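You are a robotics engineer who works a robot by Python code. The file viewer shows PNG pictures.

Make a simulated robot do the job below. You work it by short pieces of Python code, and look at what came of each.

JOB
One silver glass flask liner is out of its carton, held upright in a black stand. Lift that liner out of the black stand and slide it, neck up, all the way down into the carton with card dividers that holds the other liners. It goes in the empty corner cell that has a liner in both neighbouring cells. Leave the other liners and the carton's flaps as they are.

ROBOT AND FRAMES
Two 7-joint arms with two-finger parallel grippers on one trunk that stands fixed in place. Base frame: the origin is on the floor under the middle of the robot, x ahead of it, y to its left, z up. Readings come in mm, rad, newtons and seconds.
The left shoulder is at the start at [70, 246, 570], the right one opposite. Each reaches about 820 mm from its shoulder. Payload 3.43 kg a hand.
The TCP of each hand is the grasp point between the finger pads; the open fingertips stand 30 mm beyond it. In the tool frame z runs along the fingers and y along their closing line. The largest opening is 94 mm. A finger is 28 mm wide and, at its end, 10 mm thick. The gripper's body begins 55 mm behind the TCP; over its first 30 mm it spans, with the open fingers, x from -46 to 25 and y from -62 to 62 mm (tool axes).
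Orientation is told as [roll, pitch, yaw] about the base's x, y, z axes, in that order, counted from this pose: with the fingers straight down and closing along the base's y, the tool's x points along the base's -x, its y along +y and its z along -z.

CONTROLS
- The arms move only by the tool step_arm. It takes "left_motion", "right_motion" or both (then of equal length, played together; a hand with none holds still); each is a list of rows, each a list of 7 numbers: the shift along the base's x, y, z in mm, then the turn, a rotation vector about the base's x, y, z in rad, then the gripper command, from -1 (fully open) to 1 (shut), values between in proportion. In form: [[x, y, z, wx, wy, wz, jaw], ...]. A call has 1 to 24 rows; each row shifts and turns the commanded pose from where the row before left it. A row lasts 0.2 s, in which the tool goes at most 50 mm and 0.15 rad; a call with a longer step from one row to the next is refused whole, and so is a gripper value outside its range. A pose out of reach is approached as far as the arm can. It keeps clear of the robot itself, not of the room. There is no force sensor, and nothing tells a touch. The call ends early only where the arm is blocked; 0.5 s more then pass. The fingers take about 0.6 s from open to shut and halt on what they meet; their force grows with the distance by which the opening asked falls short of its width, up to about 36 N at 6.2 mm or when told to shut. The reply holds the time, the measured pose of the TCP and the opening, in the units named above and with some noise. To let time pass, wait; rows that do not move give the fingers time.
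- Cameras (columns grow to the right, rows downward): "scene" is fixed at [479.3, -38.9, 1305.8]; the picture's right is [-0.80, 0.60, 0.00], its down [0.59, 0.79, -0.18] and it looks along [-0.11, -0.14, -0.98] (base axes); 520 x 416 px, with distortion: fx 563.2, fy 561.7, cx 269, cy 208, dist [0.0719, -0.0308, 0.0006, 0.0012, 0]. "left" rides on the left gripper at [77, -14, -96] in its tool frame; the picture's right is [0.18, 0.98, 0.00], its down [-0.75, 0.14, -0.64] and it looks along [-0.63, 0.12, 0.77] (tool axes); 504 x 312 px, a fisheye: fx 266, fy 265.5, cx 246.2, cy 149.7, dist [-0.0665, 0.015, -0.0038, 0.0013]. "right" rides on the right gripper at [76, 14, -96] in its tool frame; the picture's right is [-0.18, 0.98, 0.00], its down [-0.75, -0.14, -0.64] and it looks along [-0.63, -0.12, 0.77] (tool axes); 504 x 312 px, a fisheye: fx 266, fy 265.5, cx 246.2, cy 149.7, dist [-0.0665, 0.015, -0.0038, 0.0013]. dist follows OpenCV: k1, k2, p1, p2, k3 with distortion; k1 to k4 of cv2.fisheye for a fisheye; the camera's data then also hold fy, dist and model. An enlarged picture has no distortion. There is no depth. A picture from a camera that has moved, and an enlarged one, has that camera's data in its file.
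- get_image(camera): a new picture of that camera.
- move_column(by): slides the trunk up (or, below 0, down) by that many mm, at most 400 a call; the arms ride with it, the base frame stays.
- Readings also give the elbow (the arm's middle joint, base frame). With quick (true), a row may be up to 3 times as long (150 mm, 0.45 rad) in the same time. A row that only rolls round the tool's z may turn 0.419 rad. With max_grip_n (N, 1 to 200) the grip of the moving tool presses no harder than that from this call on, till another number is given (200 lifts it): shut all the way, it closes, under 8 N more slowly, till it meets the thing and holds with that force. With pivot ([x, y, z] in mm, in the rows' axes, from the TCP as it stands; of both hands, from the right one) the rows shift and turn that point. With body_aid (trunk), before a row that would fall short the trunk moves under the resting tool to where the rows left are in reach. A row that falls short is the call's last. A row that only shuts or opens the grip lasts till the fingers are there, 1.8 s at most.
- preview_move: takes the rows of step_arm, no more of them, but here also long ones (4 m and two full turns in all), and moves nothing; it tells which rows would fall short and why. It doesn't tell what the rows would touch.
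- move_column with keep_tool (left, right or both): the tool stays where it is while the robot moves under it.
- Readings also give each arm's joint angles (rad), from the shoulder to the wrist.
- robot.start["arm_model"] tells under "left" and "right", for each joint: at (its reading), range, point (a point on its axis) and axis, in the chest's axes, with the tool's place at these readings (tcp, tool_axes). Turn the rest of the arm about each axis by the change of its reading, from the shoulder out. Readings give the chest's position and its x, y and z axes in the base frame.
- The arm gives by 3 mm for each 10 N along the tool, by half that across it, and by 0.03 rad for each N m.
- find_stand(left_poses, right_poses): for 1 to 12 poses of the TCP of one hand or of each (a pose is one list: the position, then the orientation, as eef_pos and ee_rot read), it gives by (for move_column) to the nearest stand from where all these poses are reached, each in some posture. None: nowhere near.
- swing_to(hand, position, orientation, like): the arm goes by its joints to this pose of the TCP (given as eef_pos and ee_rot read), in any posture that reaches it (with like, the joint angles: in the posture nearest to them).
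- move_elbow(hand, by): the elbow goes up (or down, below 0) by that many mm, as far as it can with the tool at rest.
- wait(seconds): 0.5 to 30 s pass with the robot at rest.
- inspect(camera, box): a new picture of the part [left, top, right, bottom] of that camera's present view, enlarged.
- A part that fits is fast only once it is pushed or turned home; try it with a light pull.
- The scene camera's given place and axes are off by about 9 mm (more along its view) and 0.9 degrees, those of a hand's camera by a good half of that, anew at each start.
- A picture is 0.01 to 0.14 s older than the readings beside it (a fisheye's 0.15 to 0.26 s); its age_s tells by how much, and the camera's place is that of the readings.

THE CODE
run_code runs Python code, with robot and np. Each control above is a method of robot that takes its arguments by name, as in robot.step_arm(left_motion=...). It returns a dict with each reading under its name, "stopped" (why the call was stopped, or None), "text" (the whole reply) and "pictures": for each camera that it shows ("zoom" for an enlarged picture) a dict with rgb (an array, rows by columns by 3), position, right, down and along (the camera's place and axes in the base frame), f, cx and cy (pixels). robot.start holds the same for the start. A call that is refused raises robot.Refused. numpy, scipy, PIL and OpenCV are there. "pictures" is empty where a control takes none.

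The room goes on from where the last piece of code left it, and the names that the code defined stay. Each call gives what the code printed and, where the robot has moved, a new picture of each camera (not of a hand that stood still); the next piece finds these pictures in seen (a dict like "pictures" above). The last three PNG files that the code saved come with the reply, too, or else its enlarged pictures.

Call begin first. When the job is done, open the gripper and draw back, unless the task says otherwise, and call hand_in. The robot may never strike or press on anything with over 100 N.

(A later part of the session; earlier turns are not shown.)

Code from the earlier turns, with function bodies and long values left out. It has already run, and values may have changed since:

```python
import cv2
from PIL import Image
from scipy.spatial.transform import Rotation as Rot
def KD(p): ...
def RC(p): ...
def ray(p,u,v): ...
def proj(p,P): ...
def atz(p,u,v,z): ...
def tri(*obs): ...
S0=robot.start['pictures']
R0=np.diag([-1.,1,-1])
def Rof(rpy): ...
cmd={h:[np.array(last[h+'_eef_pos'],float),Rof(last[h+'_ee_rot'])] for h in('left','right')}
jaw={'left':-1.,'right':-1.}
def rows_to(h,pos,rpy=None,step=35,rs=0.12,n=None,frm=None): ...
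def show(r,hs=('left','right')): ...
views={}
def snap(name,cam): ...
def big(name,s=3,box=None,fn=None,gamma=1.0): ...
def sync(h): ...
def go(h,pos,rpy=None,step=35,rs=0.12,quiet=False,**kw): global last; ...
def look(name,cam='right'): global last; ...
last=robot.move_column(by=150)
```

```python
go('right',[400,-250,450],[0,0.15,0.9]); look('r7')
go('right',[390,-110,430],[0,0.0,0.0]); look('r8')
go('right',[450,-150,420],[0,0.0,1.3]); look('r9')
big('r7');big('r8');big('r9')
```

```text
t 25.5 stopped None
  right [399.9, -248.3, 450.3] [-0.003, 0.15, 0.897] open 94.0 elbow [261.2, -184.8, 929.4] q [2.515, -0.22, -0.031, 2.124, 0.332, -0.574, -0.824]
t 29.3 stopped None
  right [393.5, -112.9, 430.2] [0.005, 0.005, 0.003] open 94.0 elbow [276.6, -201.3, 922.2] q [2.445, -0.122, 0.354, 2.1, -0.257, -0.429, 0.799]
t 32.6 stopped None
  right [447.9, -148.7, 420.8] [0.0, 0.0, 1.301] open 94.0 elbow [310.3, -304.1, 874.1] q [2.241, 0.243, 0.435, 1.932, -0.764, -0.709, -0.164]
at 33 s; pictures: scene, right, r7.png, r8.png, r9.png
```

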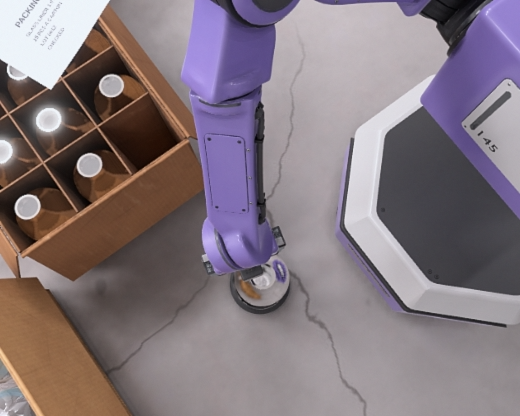

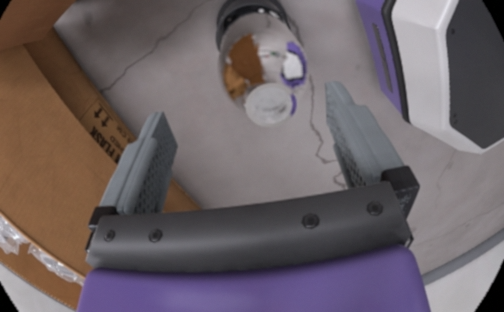

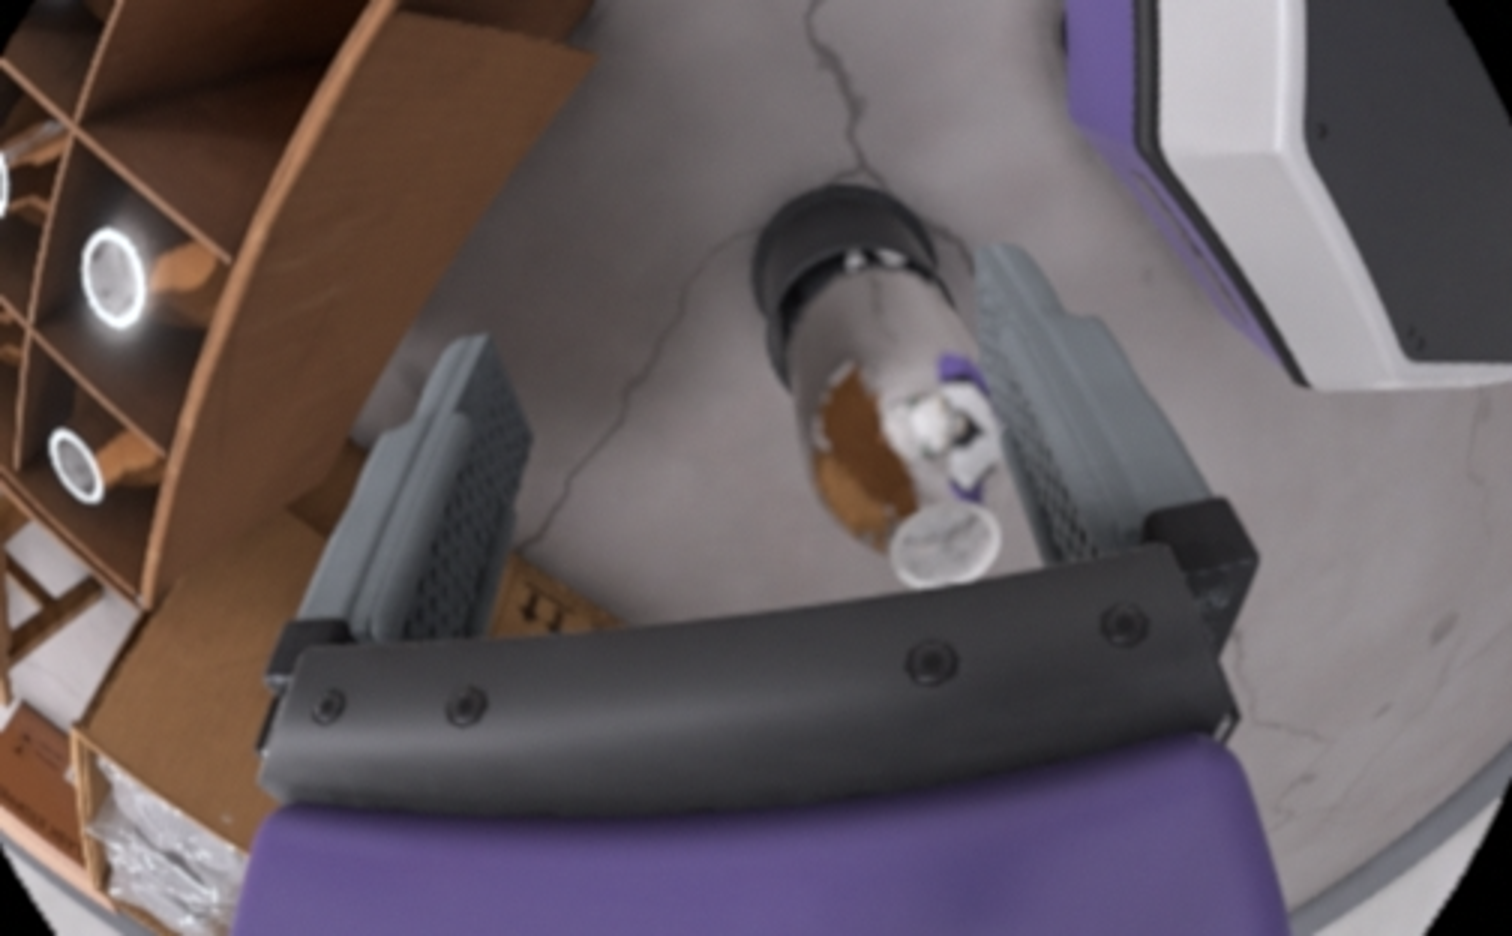

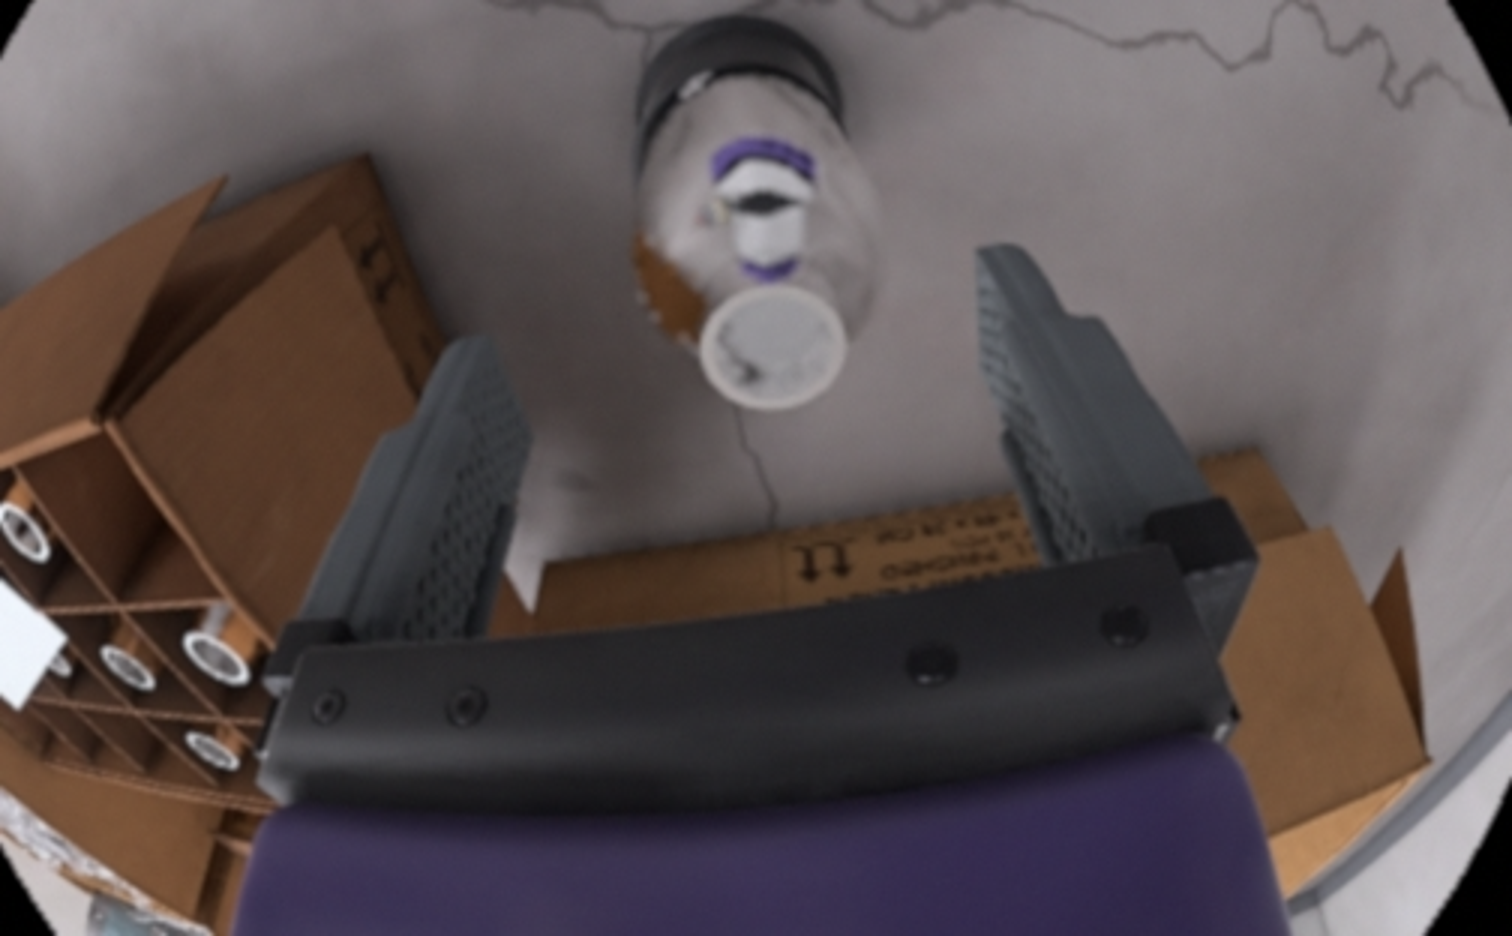

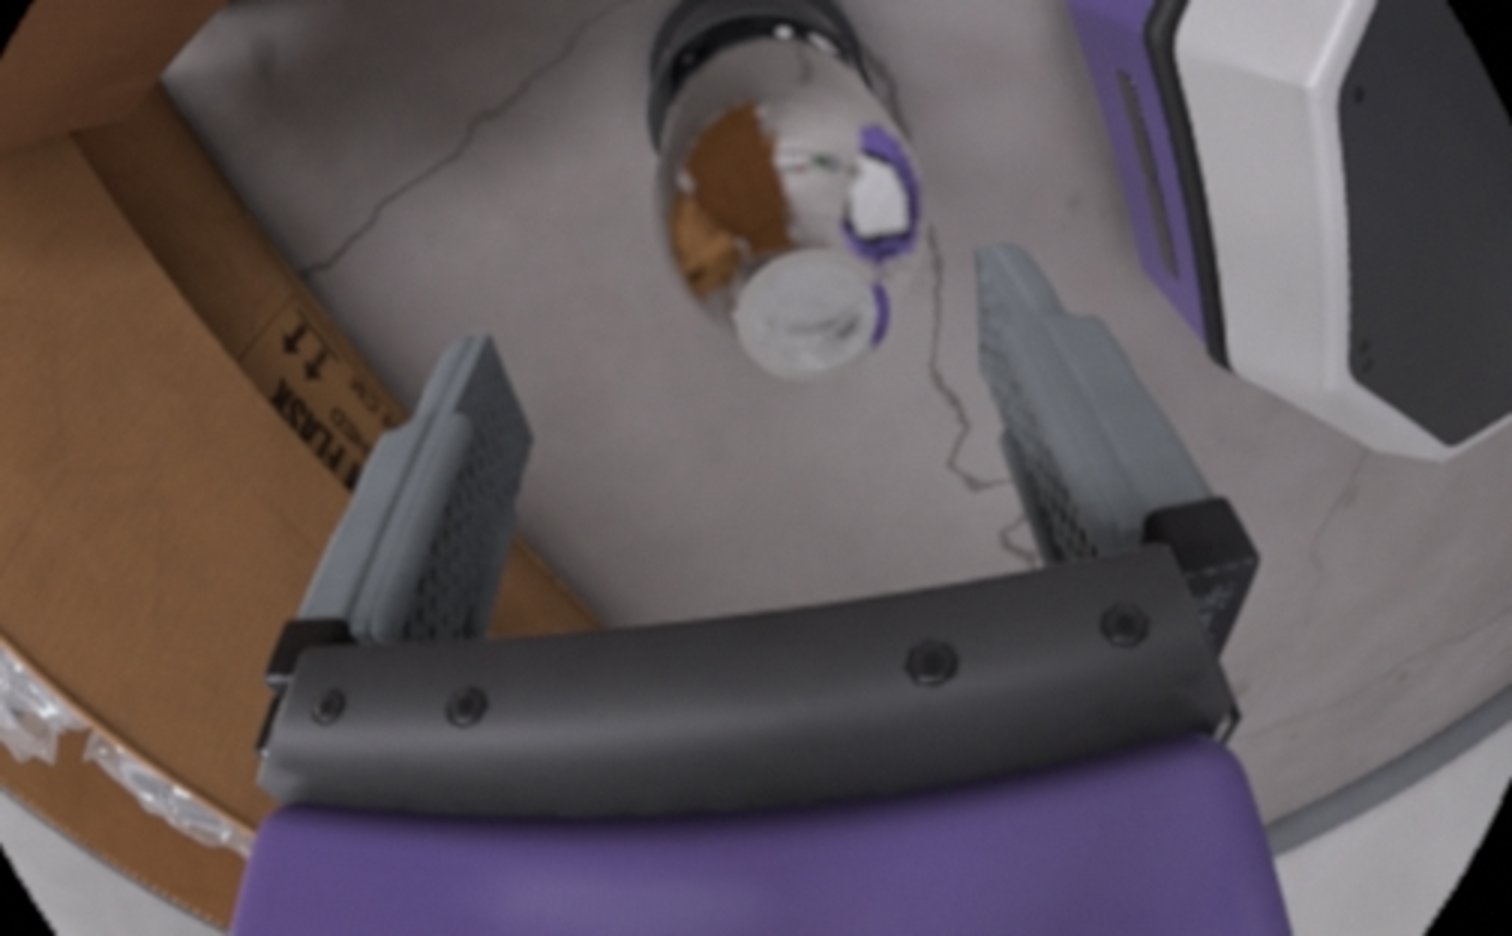

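```python
from scipy.optimize import least_squares
views['r0']=dict(S0['right'],tcp=np.array(robot.start['right_eef_pos']),rpy=np.array(robot.start['right_ee_rot']),cam='right')
OBS={
'X11':dict(r1=(609,451),r2=(647,277),r3=(622,352),r4=(835,400),r5=(579,130),r7=(74,130),r8=(120,607)),
'X21':dict(r2=(697,435),r3=(681,528),r5=(352,273),r7=(29,334)),
'A':dict(r1=(521,198),r2=(596,90),r3=(549,119),r4=(567,386),r6=(475,268),r8=(18,467)),
'B':dict(r1=(893,408),r2=(848,241),r3=(871,310),r4=(874,147),r5=(727,364),r6=(770,576),r7=(229,261)),
'Na':dict(r1=(437,333),r2=(527,189),r3=(469,246),r4=(673,479),r6=(369,387),r8=(24,532)),
'Nb':dict(r1=(762,517),r2=(756,332),r3=(756,418),r5=(541,297),r7=(113,277),r8=(217,658)),
'Nc':dict(r2=(575,383),r4=(941,512),r5=(359,83),r8=(128,667)),
'Nd':dict(r2=(791,495),r4=(1224,337),r5=(333,417),r7=(77,466),r8=(212,750)),
'Ne':dict(r2=(621,504),r3=(600,601),r5=(204,221)),
'L':dict(r0=(1413,428),r1=(1454,179),r2=(1292,79),r3=(1392,114),r6=(1404,407),r7=(945,545),r8=(773,347),r9=(806,314)),
'P1':dict(r1=(86,239),r2=(253,116),r3=(148,163),r6=(128,183)),
'P2':dict(r1=(191,678),r2=(258,533),r3=(208,610),r6=(53,675)),
'P3':dict(r2=(472,331),r3=(413,415),r6=(289,586),r8=(67,637),r1=(359,486)),
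'F':dict(r0=(803,228),r1=(918,29),r6=(893,266),r7=(598,57)),
'G':dict(r0=(655,142),r4=(520,49),r6=(795,162),r8=(227,177)),
}
def px(U,s=3): return (np.array(U,float)+.5)/s-.5
def corr(p,m):
    q=dict(p);R=RC(p); q['position']=p['position']+R@m[:3]
    R2=R@Rot.from_rotvec(m[3:6]).as_matrix(); q['right'],q['down'],q['along']=R2.T; return q
def BA(OBS,prior=True):
    names=list(OBS); X0=[tri(*[(views[v],*px(U)) for v,U in OBS[n].items()])[0] for n in names]
    def res(x):
        m=x[:6]; cs={v:corr(views[v],m) for v in views if v[0]=='r'}; out=[]
        for i,n in enumerate(names):
            for v,U in OBS[n].items(): out+=list((proj(cs[v],x[6+3*i:9+3*i])[0]-px(U))/0.6)
        return np.r_[out,m[:3]/4,m[3:]/0.008]
    s=least_squares(res,np.r_[np.zeros(6),np.ravel(X0)],loss='soft_l1',x_scale='jac')
    C=np.linalg.inv(s.jac.T@s.jac); sd=np.sqrt(np.diag(C))
    print('mount',s.x[:6],'sd',sd[:6],'rms px',0.6*np.sqrt(np.mean(s.fun[:-6]**2)))
    k=0;P={}
    for i,n in enumerate(names):
        e=[]
        for v in OBS[n]: e.append(round(0.6*float(np.hypot(*s.fun[k:k+2])),1));k+=2
        P[n]=s.x[6+3*i:9+3*i];print(n,P[n].round(1),sd[6+3*i:9+3*i].round(1),e)
    return s.x[:6],P
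MR,PT=BA(OBS)
```

```text
mount [ 2.925 -2.725 -3.93   0.007 -0.013  0.013] sd [0.633 0.927 0.969 0.002 0.002 0.001] rms px 3.5645886370022075
X11 [ 525.4 -511.3  320.9] [0.6 0.6 1.4] [2.6, 0.1, 1.2, 0.4, 0.1, 0.5, 0.1]
X21 [ 641.7 -512.1  318.9] [1.9 0.7 2.6] [0.7, 0.4, 0.4, 1.9]
A [ 413.6 -509.1  323.1] [0.5 0.8 1.8] [2.4, 0.2, 0.9, 0.3, 0.9, 1.7]
B [ 525.5 -399.5  321.6] [0.6 0.4 1.4] [1.9, 0.2, 0.8, 0.4, 0.2, 1.2, 0.6]
Na [ 458.4 -561.2  319.5] [0.6 1.  1.6] [2.2, 0.2, 0.9, 0.4, 0.2, 0.1]
Nb [ 576.2 -460.3  318.2] [0.8 0.6 1.5] [1.3, 0.7, 0.9, 0.3, 0.9, 0.4]
Nc [ 586.6 -574.7  319. ] [0.9 0.8 1.6] [0.2, 0.1, 0.1, 0.2]
Nd [ 705.3 -461.2  317.8] [1.5 0.7 1.7] [0.1, 0.3, 0.4, 0.1, 39.5]
Ne [ 691.  -576.4  318.4] [3.8 1.2 4.1] [0.5, 0.7, 0.1]
L [ 445.9 -110.   317.8] [0.6 0.6 1.4] [0.6, 1.6, 0.5, 0.9, 0.8, 0.9, 0.4, 1.3]
P1 [ 358.2 -691.8  343.5] [0.7 3.2 2.9] [0.7, 0.7, 0.9, 0.3]
P2 [ 662.5 -896.6  325.3] [5.6 8.7 5.2] [0.9, 0.7, 0.4, 0.6]
P3 [ 549.8 -638.   300.4] [2.1 3.  3.6] [2.6, 0.9, 8.7, 7.9, 13.8]
F [ 413.4 -342.8  152.1] [1.2 0.7 3.6] [0.3, 1.7, 0.8, 0.6]
G [ 356.8 -397.9  158.3] [0.6 0.7 2. ] [0.4, 0.2, 0.2, 0.6]
at 33 s; pictures: none, as the robot has not moved
```

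```python
OBS.pop('P3'); OBS['Nd'].pop('r8')
for n in OBS: OBS[n].pop('r1',None)
MR,PT=BA(OBS)
def CV(n): 
    p=views[n] if isinstance(n,str) else n
    return corr(p,{'right':MR,'left':globals().get('ML',np.zeros(6)),'scene':globals().get('MS',np.zeros(6))}[p['cam']])
def ortho(n,z,x0,x1,y0,y1,s=4,grid=10,gamma=1):
    p=CV(n); xs=np.arange(x0,x1,1/s); ys=np.arange(y1,y0,-1/s)
    X,Y=np.meshgrid(xs,ys); uv=proj(p,np.c_[X.ravel(),Y.ravel(),np.full(X.size,z)]).astype(np.float32)
    im=cv2.remap(p['rgb'],uv[:,0].reshape(X.shape),uv[:,1].reshape(X.shape),cv2.INTER_CUBIC)
    im=(255*(im/255.)**gamma).astype(np.uint8)
    for x in range(int(np.ceil(x0/grid)*grid),x1,grid):
        c=int((x-x0)*s); cv2.line(im,(c,0),(c,8),(255,255,0),1)
        if x%(2*grid)==0: cv2.putText(im,str(x),(c-14,22),0,0.4,(255,255,0),1)
    for y in range(int(np.ceil(y0/grid)*grid),y1,grid):
        c=int((y1-y)*s); cv2.line(im,(0,c),(8,c),(255,255,0),1)
        if y%(2*grid)==0: cv2.putText(im,str(y),(10,c+4),0,0.4,(255,255,0),1)
    return im
ims=[ortho(n,321,390,550,-535,-375) for n in('r3','r4','r5','r6')]
Image.fromarray(np.vstack([np.hstack(ims[:2]),np.hstack(ims[2:])])).save('o1.png')
ims=[ortho(n,318,406,486,-150,-70,s=6) for n in('r7','r8','r9')]
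Image.fromarray(np.hstack(ims)).save('o2.png')
```

```text
mount [ 2.584 -1.914 -4.469  0.007 -0.012  0.014] sd [0.683 0.894 0.954 0.002 0.002 0.001] rms px 0.42827263398521453
X11 [ 525.6 -511.   321.5] [0.6 0.6 1.4] [0.3, 1.0, 0.5, 0.2, 0.4, 0.1]
X21 [ 641.7 -512.1  319.6] [1.9 0.7 2.4] [0.7, 0.5, 0.4, 1.9]
A [ 413.6 -508.8  324. ] [0.5 0.8 1.7] [0.1, 0.6, 0.4, 0.5, 1.7]
B [ 525.5 -399.3  322.4] [0.6 0.4 1.4] [0.3, 0.8, 0.6, 0.3, 1.0, 0.5]
Na [ 458.7 -560.7  320.6] [0.7 1.1 1.8] [0.4, 0.6, 0.6, 0.2, 0.2]
Nb [ 576.4 -459.9  318.8] [0.9 0.6 1.5] [0.7, 0.7, 0.4, 0.9, 0.4]
Nc [ 586.7 -574.6  319.9] [0.8 0.8 1.6] [0.2, 0.0, 0.1, 0.1]
Nd [ 706.  -461.1  318.4] [1.4 0.7 1.7] [0.2, 0.0, 0.2, 0.1]
Ne [ 690.8 -576.2  319.4] [3.8 1.2 4.1] [0.5, 0.6, 0.1]
L [ 445.8 -110.2  319.2] [0.6 0.6 1.3] [0.5, 0.5, 0.9, 0.4, 0.8, 0.3, 1.4]
P1 [ 358.7 -693.6  341.9] [0.8 4.  3.9] [0.8, 0.6, 0.2]
P2 [ 666.2 -901.6  321.7] [ 6.3 10.2  6.2] [0.8, 0.2, 0.4]
F [ 412.8 -342.3  154.9] [1.  0.7 3. ] [0.4, 0.1, 0.5]
G [ 357.  -397.9  159.1] [0.6 0.7 2. ] [0.4, 0.2, 0.2, 0.6]
at 33 s; pictures: o1.png, o2.png
```

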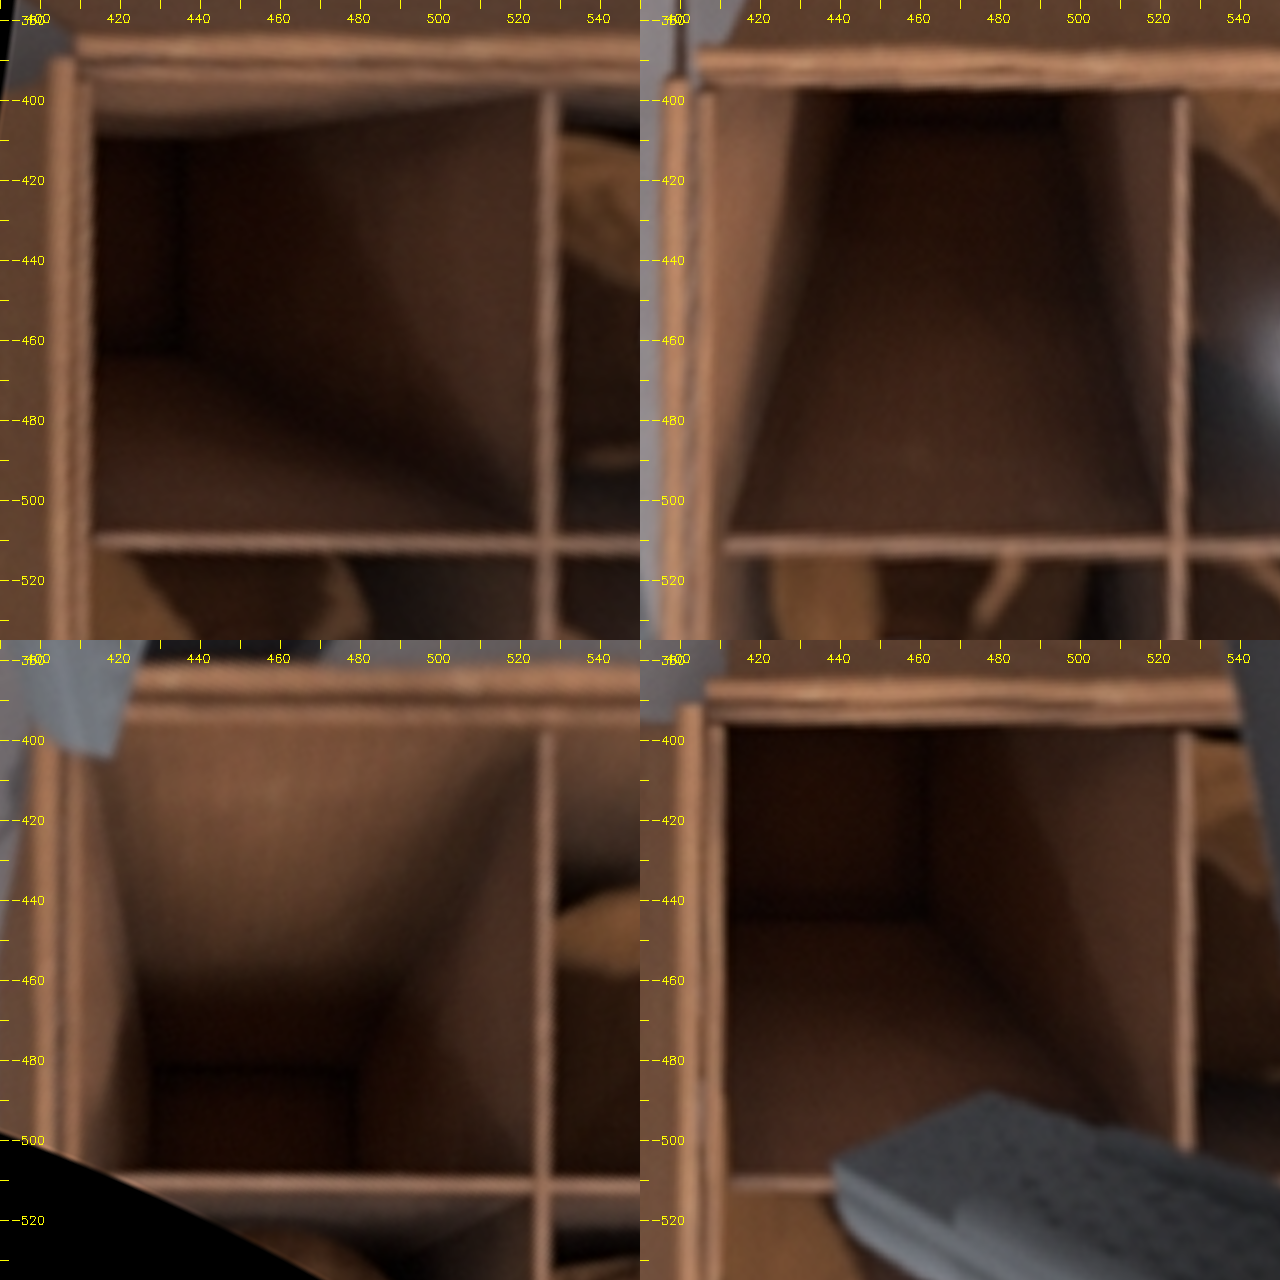

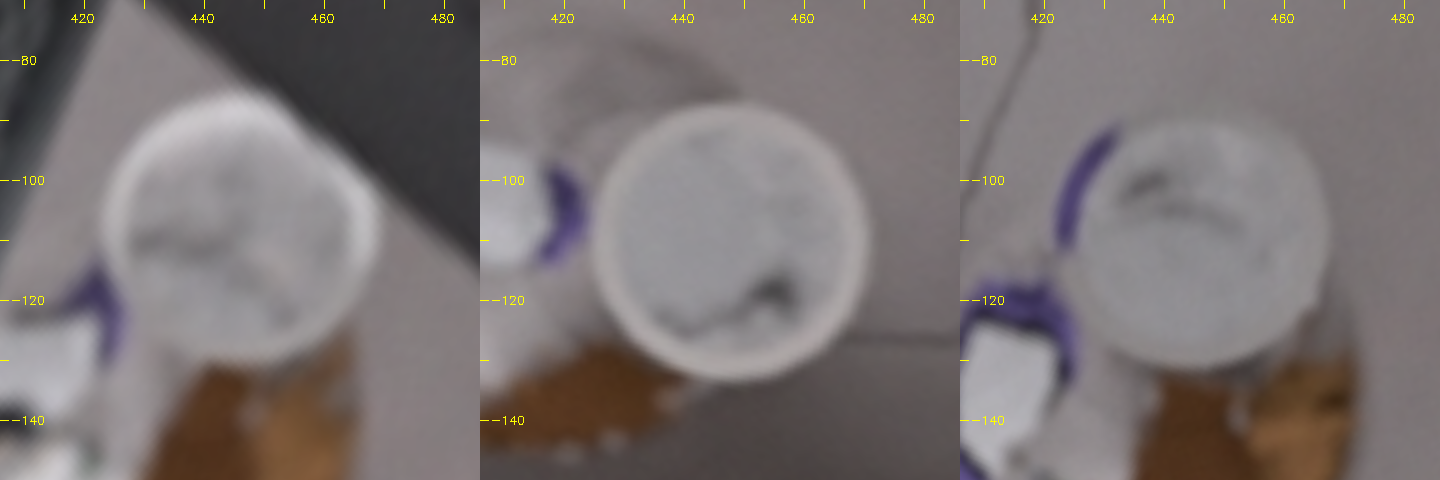

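```python
go('right',[446,-170,470],[0,0,0.6])
sync('left')
for tgt,rpy in [([446,40,330],[0,-0.8,-1.57]),([400,40,330],[0,-0.8,-1.2]),([330,20,330],[0,-0.8,-0.8])]:
    print(tgt,robot.preview_move(left_motion=rows_to('left',tgt,rpy))['text'])
```

```text
t 35.0 stopped None
  right [444.8, -169.7, 470.0] [-0.004, 0.004, 0.601] open 94.0 elbow [273.0, -291.3, 920.2] q [2.443, 0.195, 0.333, 2.005, -0.487, -0.707, 0.3]
[446, 40, 330] left hand would fall short: row 8, 9, 10, 11, 12, 13, 14, 15 (row 8: joint 7 at its end (1 is at the shoulder); short by 17.0 mm and 0.087 rad; another posture of the arm reaches the last pose; with body_aid the robot looks for a place from which the rows are in reach)
[400, 40, 330] every row is in reach
[330, 20, 330] every row is in reach
at 35 s; pictures: scene, right
```

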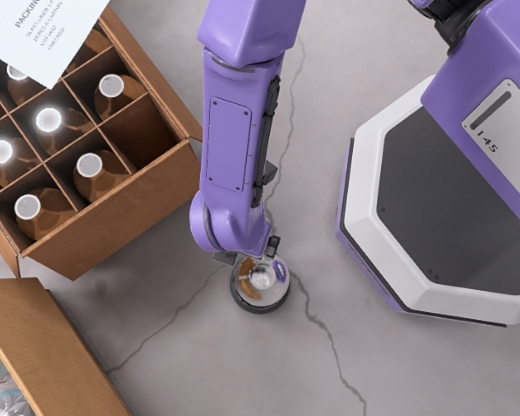

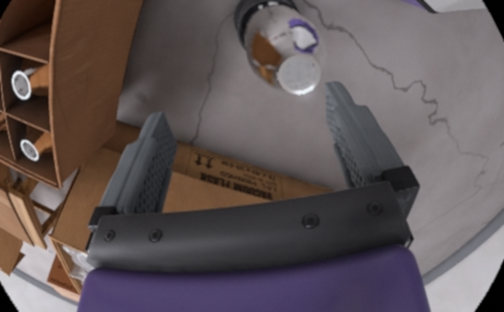

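```python
go('left',[410,70,340],[0,-0.8,-1.2]); look('l2','left'); big('l2')
z=robot.inspect(camera='left',box=[150,40,350,200]); views['l2z']=dict(z['pictures']['zoom'],cam='left')
Image.fromarray(views['l2z']['rgb']).resize((1008,int(views['l2z']['rgb'].shape[0]*1008/views['l2z']['rgb'].shape[1])),Image.BICUBIC).save('l2z.png')
```

```text
t 38.0 stopped None
  left [409.4, 69.5, 340.9] [0.002, -0.801, -1.202] open 93.6 elbow [274.0, 449.6, 672.5] q [1.415, 0.859, 0.942, 2.005, 0.525, 0.222, -2.601]
at 38 s; pictures: scene, left, l2.png, l2z.png
```

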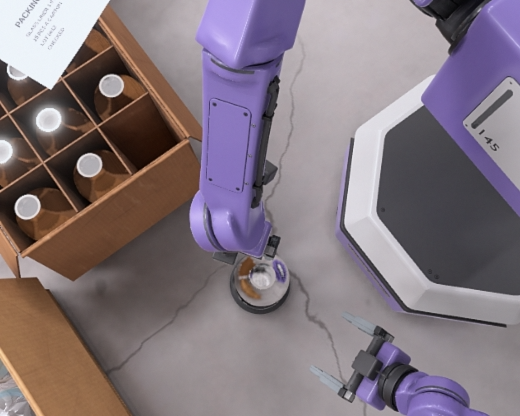

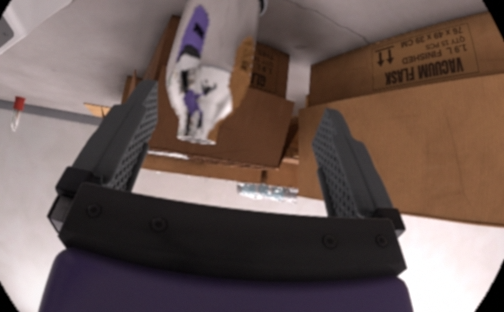

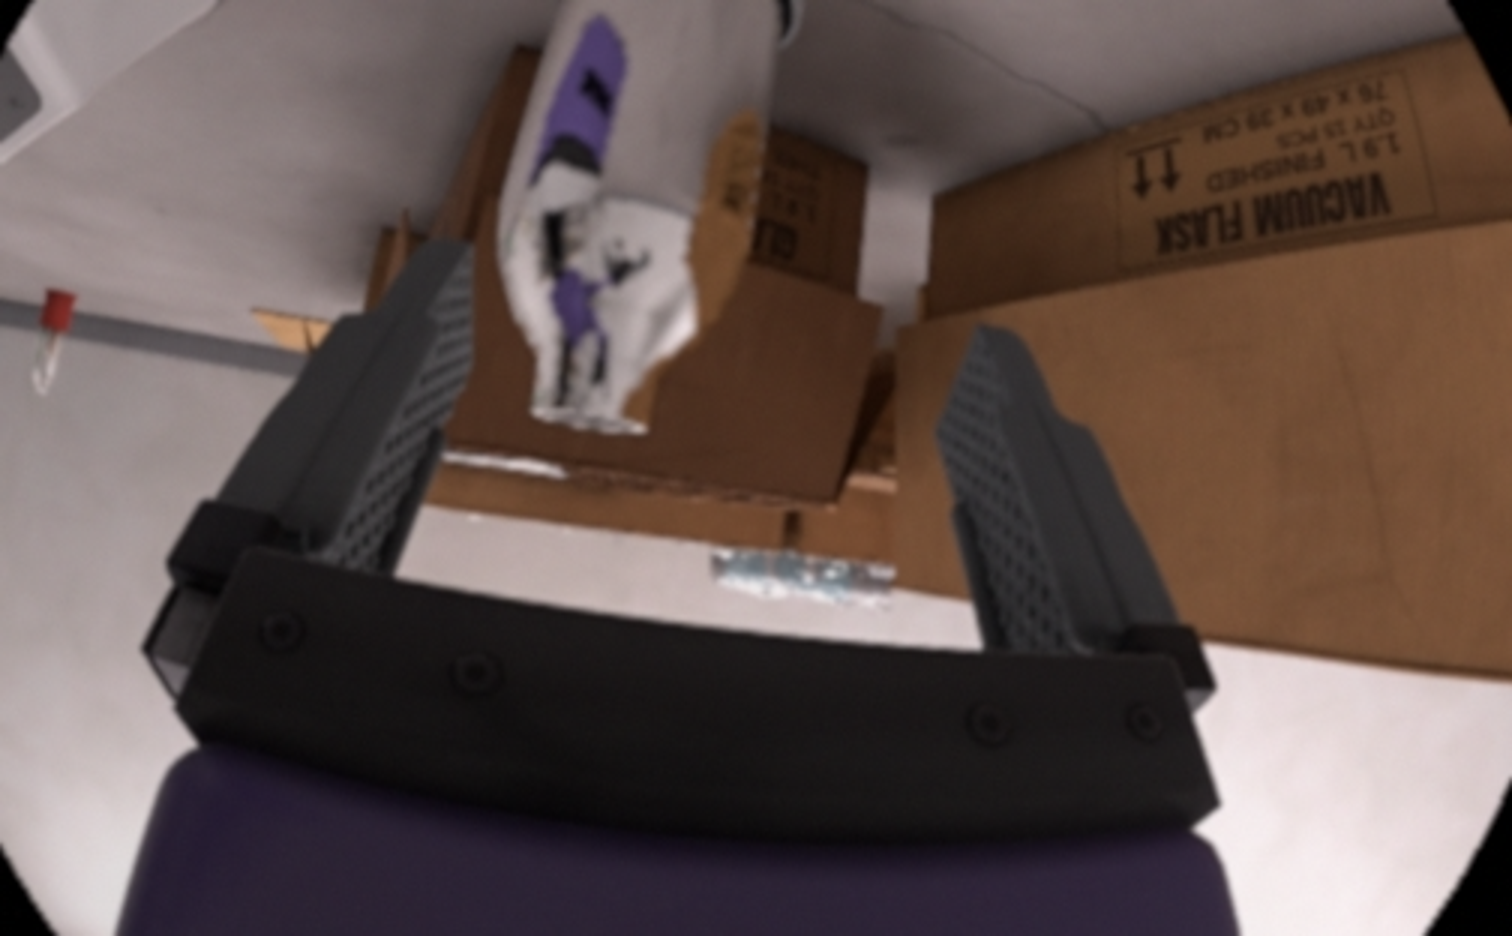

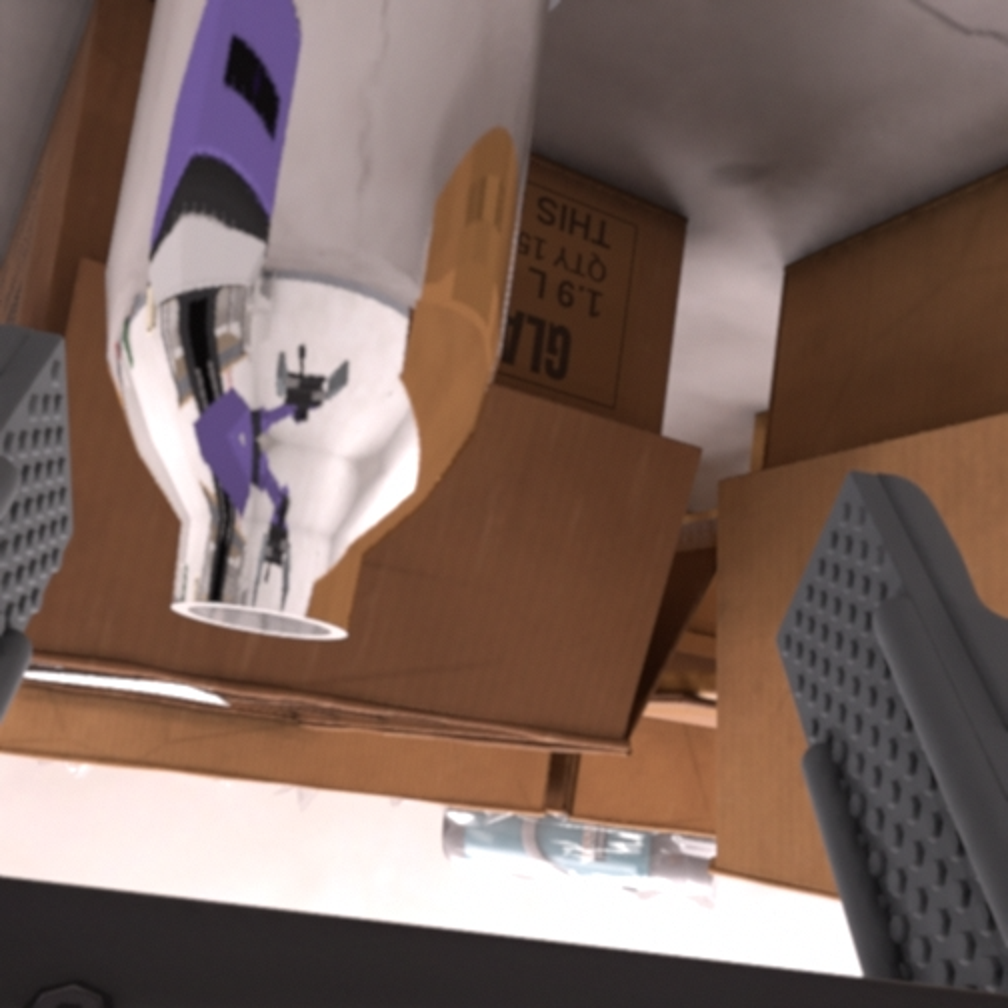

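```python
def vert(n,c,z0,z1,hw=80,s=4,grid=10,gamma=1,normal=None):
    p=CV(n); d=np.array(c[:2],float)-p['position'][:2] if normal is None else np.array(normal,float); d/=np.linalg.norm(d); e=np.array([d[1],-d[0]])
    us=np.arange(-hw,hw,1/s); zs=np.arange(z1,z0,-1/s); U,Z=np.meshgrid(us,zs)
    uv=proj(p,np.c_[c[0]+e[0]*U.ravel(),c[1]+e[1]*U.ravel(),Z.ravel()]).astype(np.float32)
    im=cv2.remap(p['rgb'],uv[:,0].reshape(U.shape),uv[:,1].reshape(U.shape),cv2.INTER_CUBIC)
    im=(255*(im/255.)**gamma).astype(np.uint8)
    for x in range(-hw//grid*grid,hw,grid):
        k=int((x+hw)*s); cv2.line(im,(k,0),(k,8),(0,255,0),1)
        if x%(2*grid)==0: cv2.putText(im,str(x),(k-10,22),0,0.4,(0,255,0),1)
    for y in range(int(np.ceil(z0/grid)*grid),z1,grid):
        k=int((z1-y)*s); cv2.line(im,(0,k),(8,k),(0,255,0),1)
        if y%(2*grid)==0: cv2.putText(im,str(y),(10,k+4),0,0.4,(0,255,0),1)
    print('right dir',e,'cam',p['position'])
    return im
def zoom(name,cam,box):
    z=robot.inspect(camera=cam,box=box); p=dict(z['pictures']['zoom'],cam=cam); views[name]=p
    if cam!='scene': p['tcp']=np.array(last[cam+'_eef_pos']);p['rpy']=np.array(last[cam+'_ee_rot'])
    return p
Image.fromarray(vert('l2z',PT['L'],130,340,s=5)).save('v1.png')
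zoom('z_top','right',[220,0,340,120]); 
Image.fromarray(ortho('z_top',319,406,486,-150,-70,s=8)).save('v2.png')
```

```text
right dir [-0.951 -0.311] cam [351.6 178.  353.9]
at 38 s; pictures: v1.png, v2.png
```

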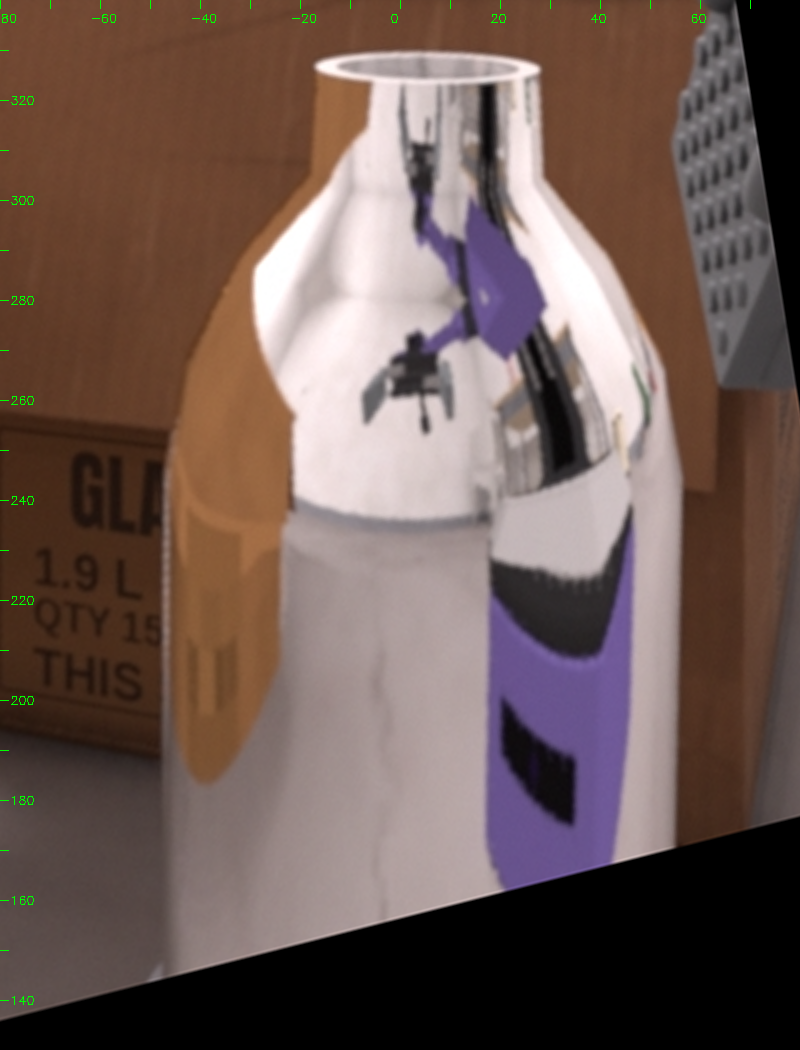

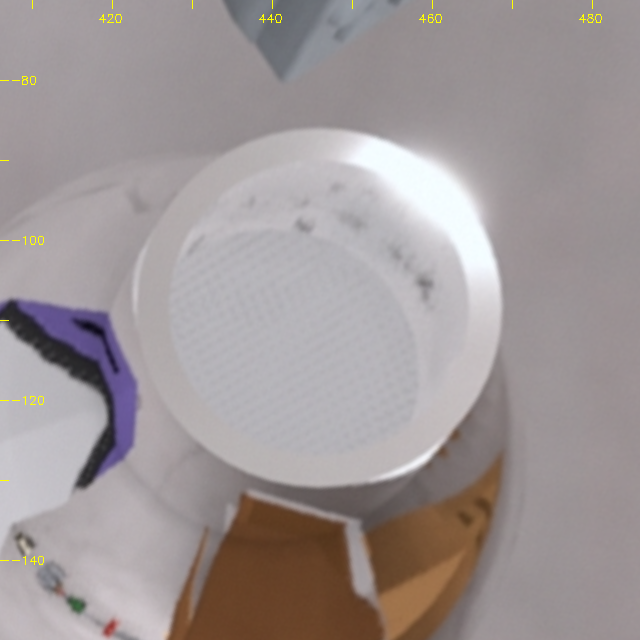

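```python
go('left',[400,130,340],[0,-0.8,-1.2])
go('right',[446,-110,450],[0,0,0]); 
go('right',[446,-110,375],[0,0,0],step=20); look('r10'); show(last)
def toolpts(p,P): return p['tcp']+(Rof(p['rpy']).as_matrix()@R0@np.array(P,float).T).T
def overlay(n,sets,s=2,fn=None,gamma=1):
    p=CV(n); im=cv2.resize((255*(p['rgb']/255.)**gamma).astype(np.uint8),None,fx=s,fy=s,interpolation=cv2.INTER_CUBIC)
    for P,col in sets:
        for u,v in (proj(p,P)+.5)*s-.5:
            if abs(u)<1e4 and abs(v)<1e4: cv2.circle(im,(int(round(u)),int(round(v))),1,col,-1)
    Image.fromarray(im).save(fn or n+'_ov.png')
def circ(c,r,n=48): 
    t=np.linspace(0,2*np.pi,n,endpoint=False); return np.array(c)+np.c_[r*np.cos(t),r*np.sin(t),0*t]
p=zoom('z10','right',[120,0,380,200])
tips=[[x,y,30] for x in np.arange(-14,15,2) for y in(-47,47)]
overlay('z10',[(toolpts(p,tips),(255,0,0)),(circ(PT['L'],22.7),(0,255,0))])
```

```text
t 39.5 stopped None
  left [397.6, 129.3, 340.4] [0.001, -0.802, -1.201] open 93.6 elbow [245.3, 477.6, 701.9] q [1.573, 0.988, 0.733, 2.047, 0.557, 0.065, -2.604]
t 41.2 stopped None
  right [447.2, -110.5, 449.4] [0.001, -0.006, -0.002] open 94.0 elbow [287.1, -211.1, 914.9] q [2.395, -0.084, 0.344, 1.918, -0.206, -0.592, 0.775]
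t 42.5 stopped None
  right [447.2, -107.7, 376.1] [0.001, 0.01, -0.001] open 94.0 elbow [318.6, -193.0, 866.5] q [2.187, -0.157, 0.284, 1.817, -0.244, -0.461, 0.747]
t 43.0 stopped None
  left [397.6, 129.2, 340.3] [0.001, -0.802, -1.201] open 93.6 elbow [245.3, 477.6, 701.9] q [1.574, 0.986, 0.731, 2.047, 0.557, 0.066, -2.602]
  right [447.0, -107.8, 375.9] [0.001, 0.01, -0.001] open 94.0 elbow [321.6, -191.7, 866.2] q [2.187, -0.159, 0.284, 1.819, -0.246, -0.459, 0.747]
at 43 s; pictures: scene, right, left, z10_ov.png
```

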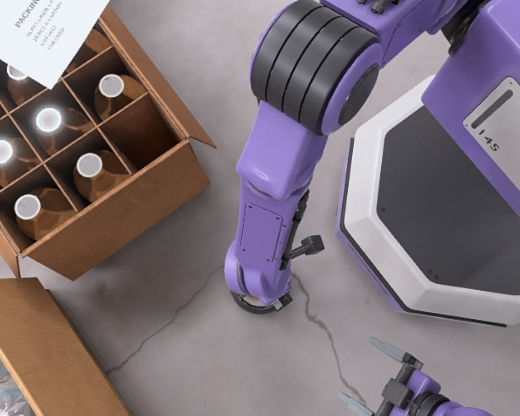

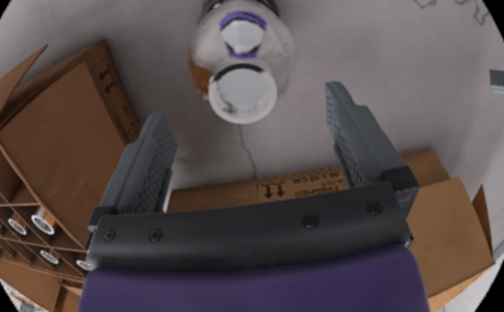

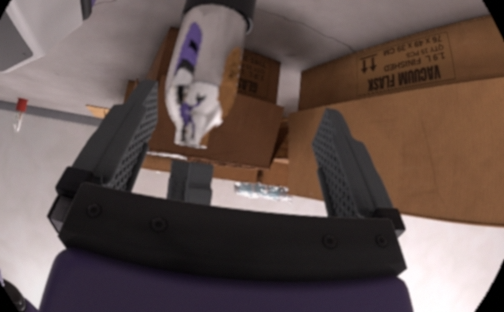

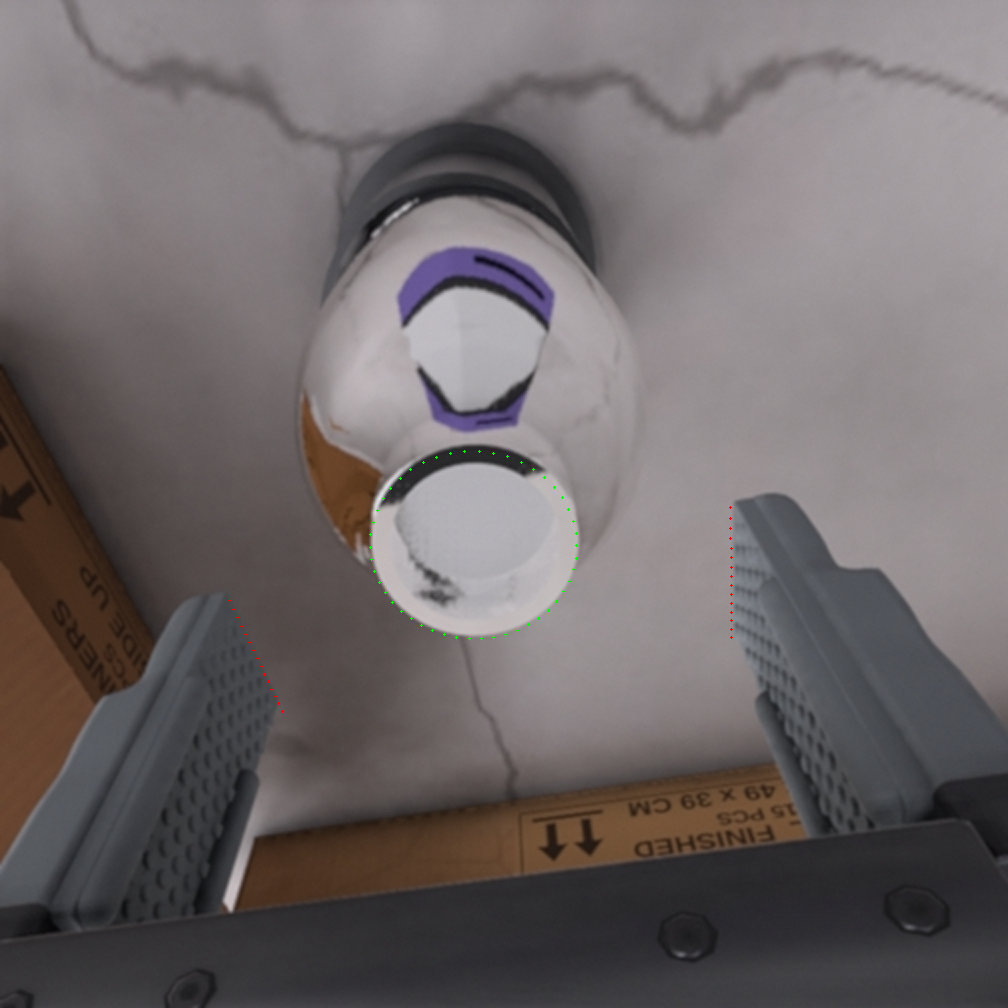

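```python
def nudge(h,d,w=(0,0,0),n=1,**kw):
    global last
    row=list(map(float,[*(np.array(d)/n),*(np.array(w)/n),jaw[h]]))
    last=robot.step_arm(**{h+'_motion':[row]*n},**kw); sync(h)
    if last['stopped']: print('STOPPED',last['text']); raise RuntimeError('stopped')
    return last
def err(h,pos,rpy):
    return np.array(pos,float)-last[h+'_eef_pos'],(Rof(rpy)*Rof(last[h+'_ee_rot']).inv()).as_rotvec()
def trim(h,pos,rpy,it=5,tol=0.5,rtol=0.0025,g=0.8):
    for i in range(it):
        d,w=err(h,pos,rpy)
        if np.abs(d).max()<tol and np.abs(w).max()<rtol: break
        nudge(h,d*g,w*g,n=2)
        print('  trim',last[h+'_eef_pos'],last[h+'_ee_rot'])
d,w=err('right',[445.7,-110,345],[0,0,0]); nudge('right',d,w,n=4); show(last,('right',))
d,w=err('right',[445.7,-110,331],[0,0,0]); nudge('right',d,w,n=3); show(last,('right',))
trim('right',[445.7,-110,330],[0,0,0])
look('l3','left'); zoom('l3z','left',[140,80,260,200])
Image.fromarray(vert('l3z',PT['L'],260,380,hw=60,s=7)).save('v1.png')
p=zoom('z11','right',[120,0,380,200])
overlay('z11',[(toolpts(p,tips),(255,0,0)),(circ(PT['L'],22.7),(0,255,0))])
```

```text
t 44.2 stopped None
  right [445.9, -112.8, 344.9] [0.003, -0.002, 0.0] open 94.0 elbow [329.0, -184.8, 840.6] q [2.098, -0.188, 0.244, 1.78, -0.271, -0.38, 0.73]
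t 45.3 stopped None
  right [444.4, -108.7, 330.9] [0.001, -0.002, 0.0] open 94.0 elbow [332.7, -180.4, 834.0] q [2.054, -0.208, 0.234, 1.749, -0.272, -0.363, 0.73]
  trim [445.3, -109.6, 331.3] [-0.002, 0.0, -0.001]
  trim [445.9, -111.2, 329.1] [-0.004, 0.0, -0.001]
  trim [444.5, -109.6, 330.6] [0.001, -0.004, -0.001]
  trim [445.9, -110.5, 329.3] [0.001, -0.004, 0.001]
  trim [447.6, -109.8, 330.9] [0.001, 0.007, 0.005]
right dir [-0.957 -0.291] cam [339.9 238.5 351.9]
at 50 s; pictures: scene, right, v1.png, z11_ov.png
```

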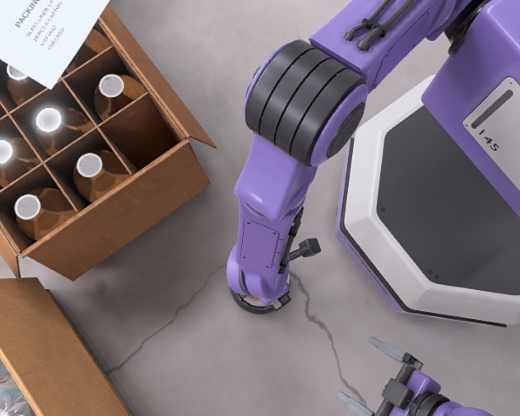

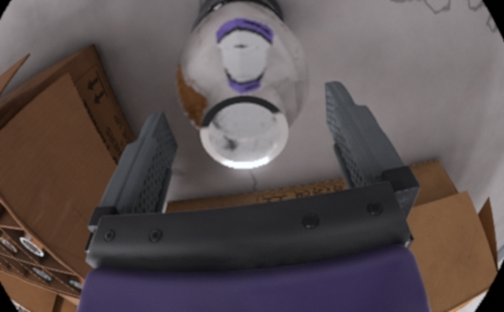

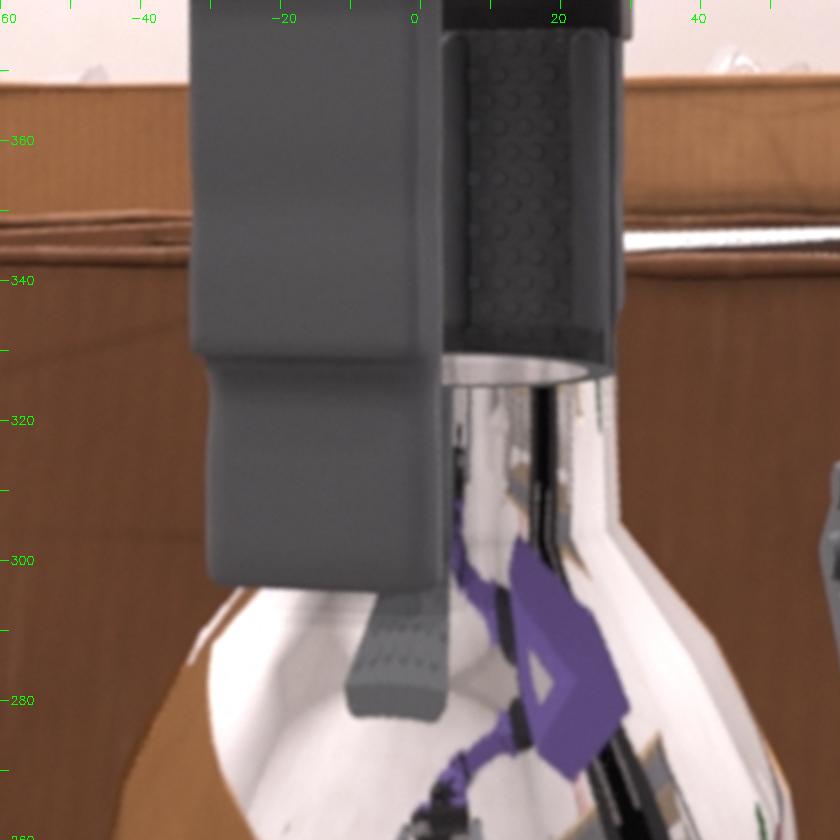

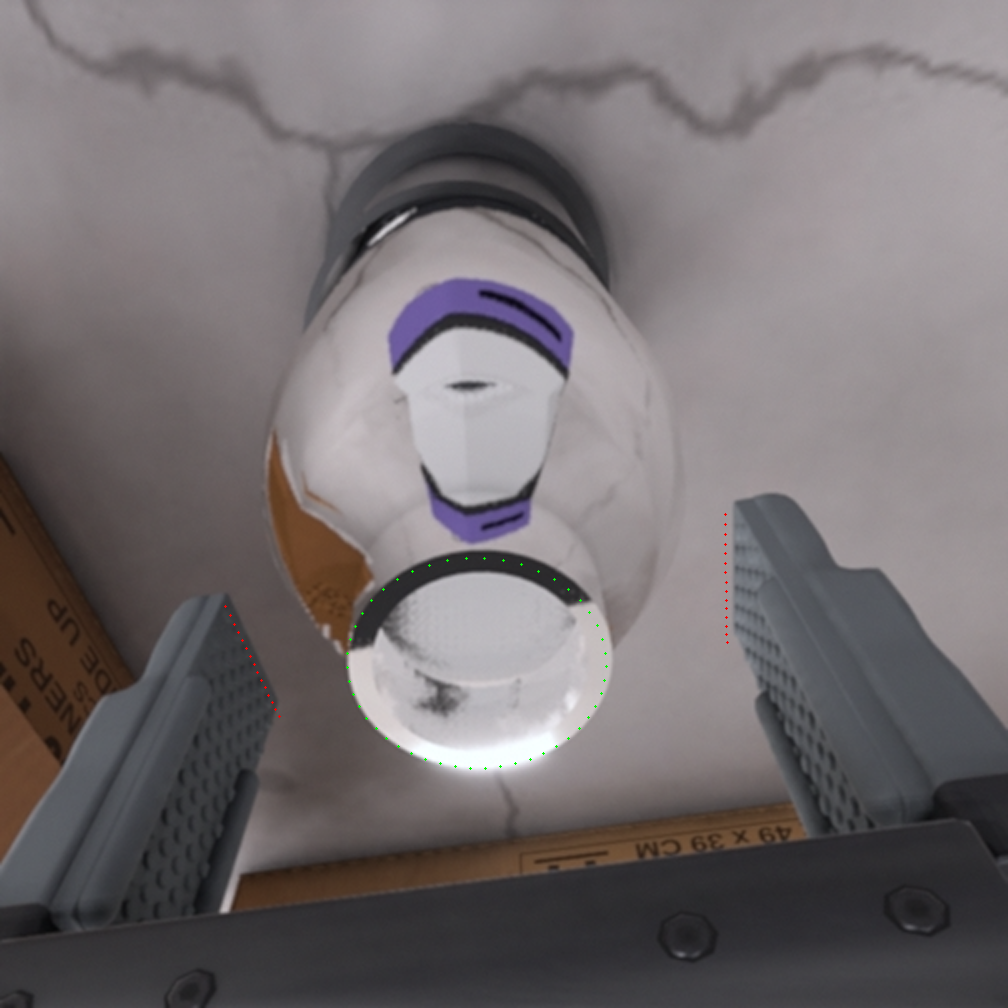

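```python
def avg(h,n=4):
    global last
    P=[];W=[]
    for i in range(n):
        last=robot.wait(seconds=0.5);P.append(last[h+'_eef_pos']);W.append(last[h+'_ee_rot'])
    P=np.array(P);W=np.array(W); print('avg',P.mean(0),W.mean(0),'sd',P.std(0),W.std(0),'open',last[h+'_opening'])
    return P.mean(0),W.mean(0)
P,W=avg('right')
nudge('right',(np.array([445.7,-110,332.5])-P)*[0.6,0.6,1],-W*0.6,n=2)
P,W=avg('right')
jaw['right']=1-58/47
nudge('right',[0,0,0],n=3)
P,W=avg('right')
zoom('l4z','left',[140,80,260,200])
Image.fromarray(vert('l4z',PT['L'],260,380,hw=60,s=7)).save('v1.png')
p=zoom('z12','right',[170,40,330,200])
o=last['right_opening']/2
overlay('z12',[(toolpts(p,[[x,y,30] for x in np.arange(-14,15,2) for y in(-o,o)]),(255,0,0)),(circ(PT['L'],22.7),(0,255,0))])
```

```text
avg [ 447.6 -109.9  330.9] [0.001 0.005 0.005] sd [0. 0. 0.] [0. 0. 0.] open 94.0
avg [ 445.475 -110.7    332.225] [0.001 0.005 0.005] sd [0.043 0.    0.043] [0. 0. 0.] open 94.0
avg [ 445.5 -110.7  332.1] [-0.001  0.006 -0.004] sd [0. 0. 0.] [0. 0. 0.] open 58.0
right dir [-0.957 -0.291] cam [339.9 238.5 351.9]
at 57 s; pictures: scene, right, v1.png, z12_ov.png
```

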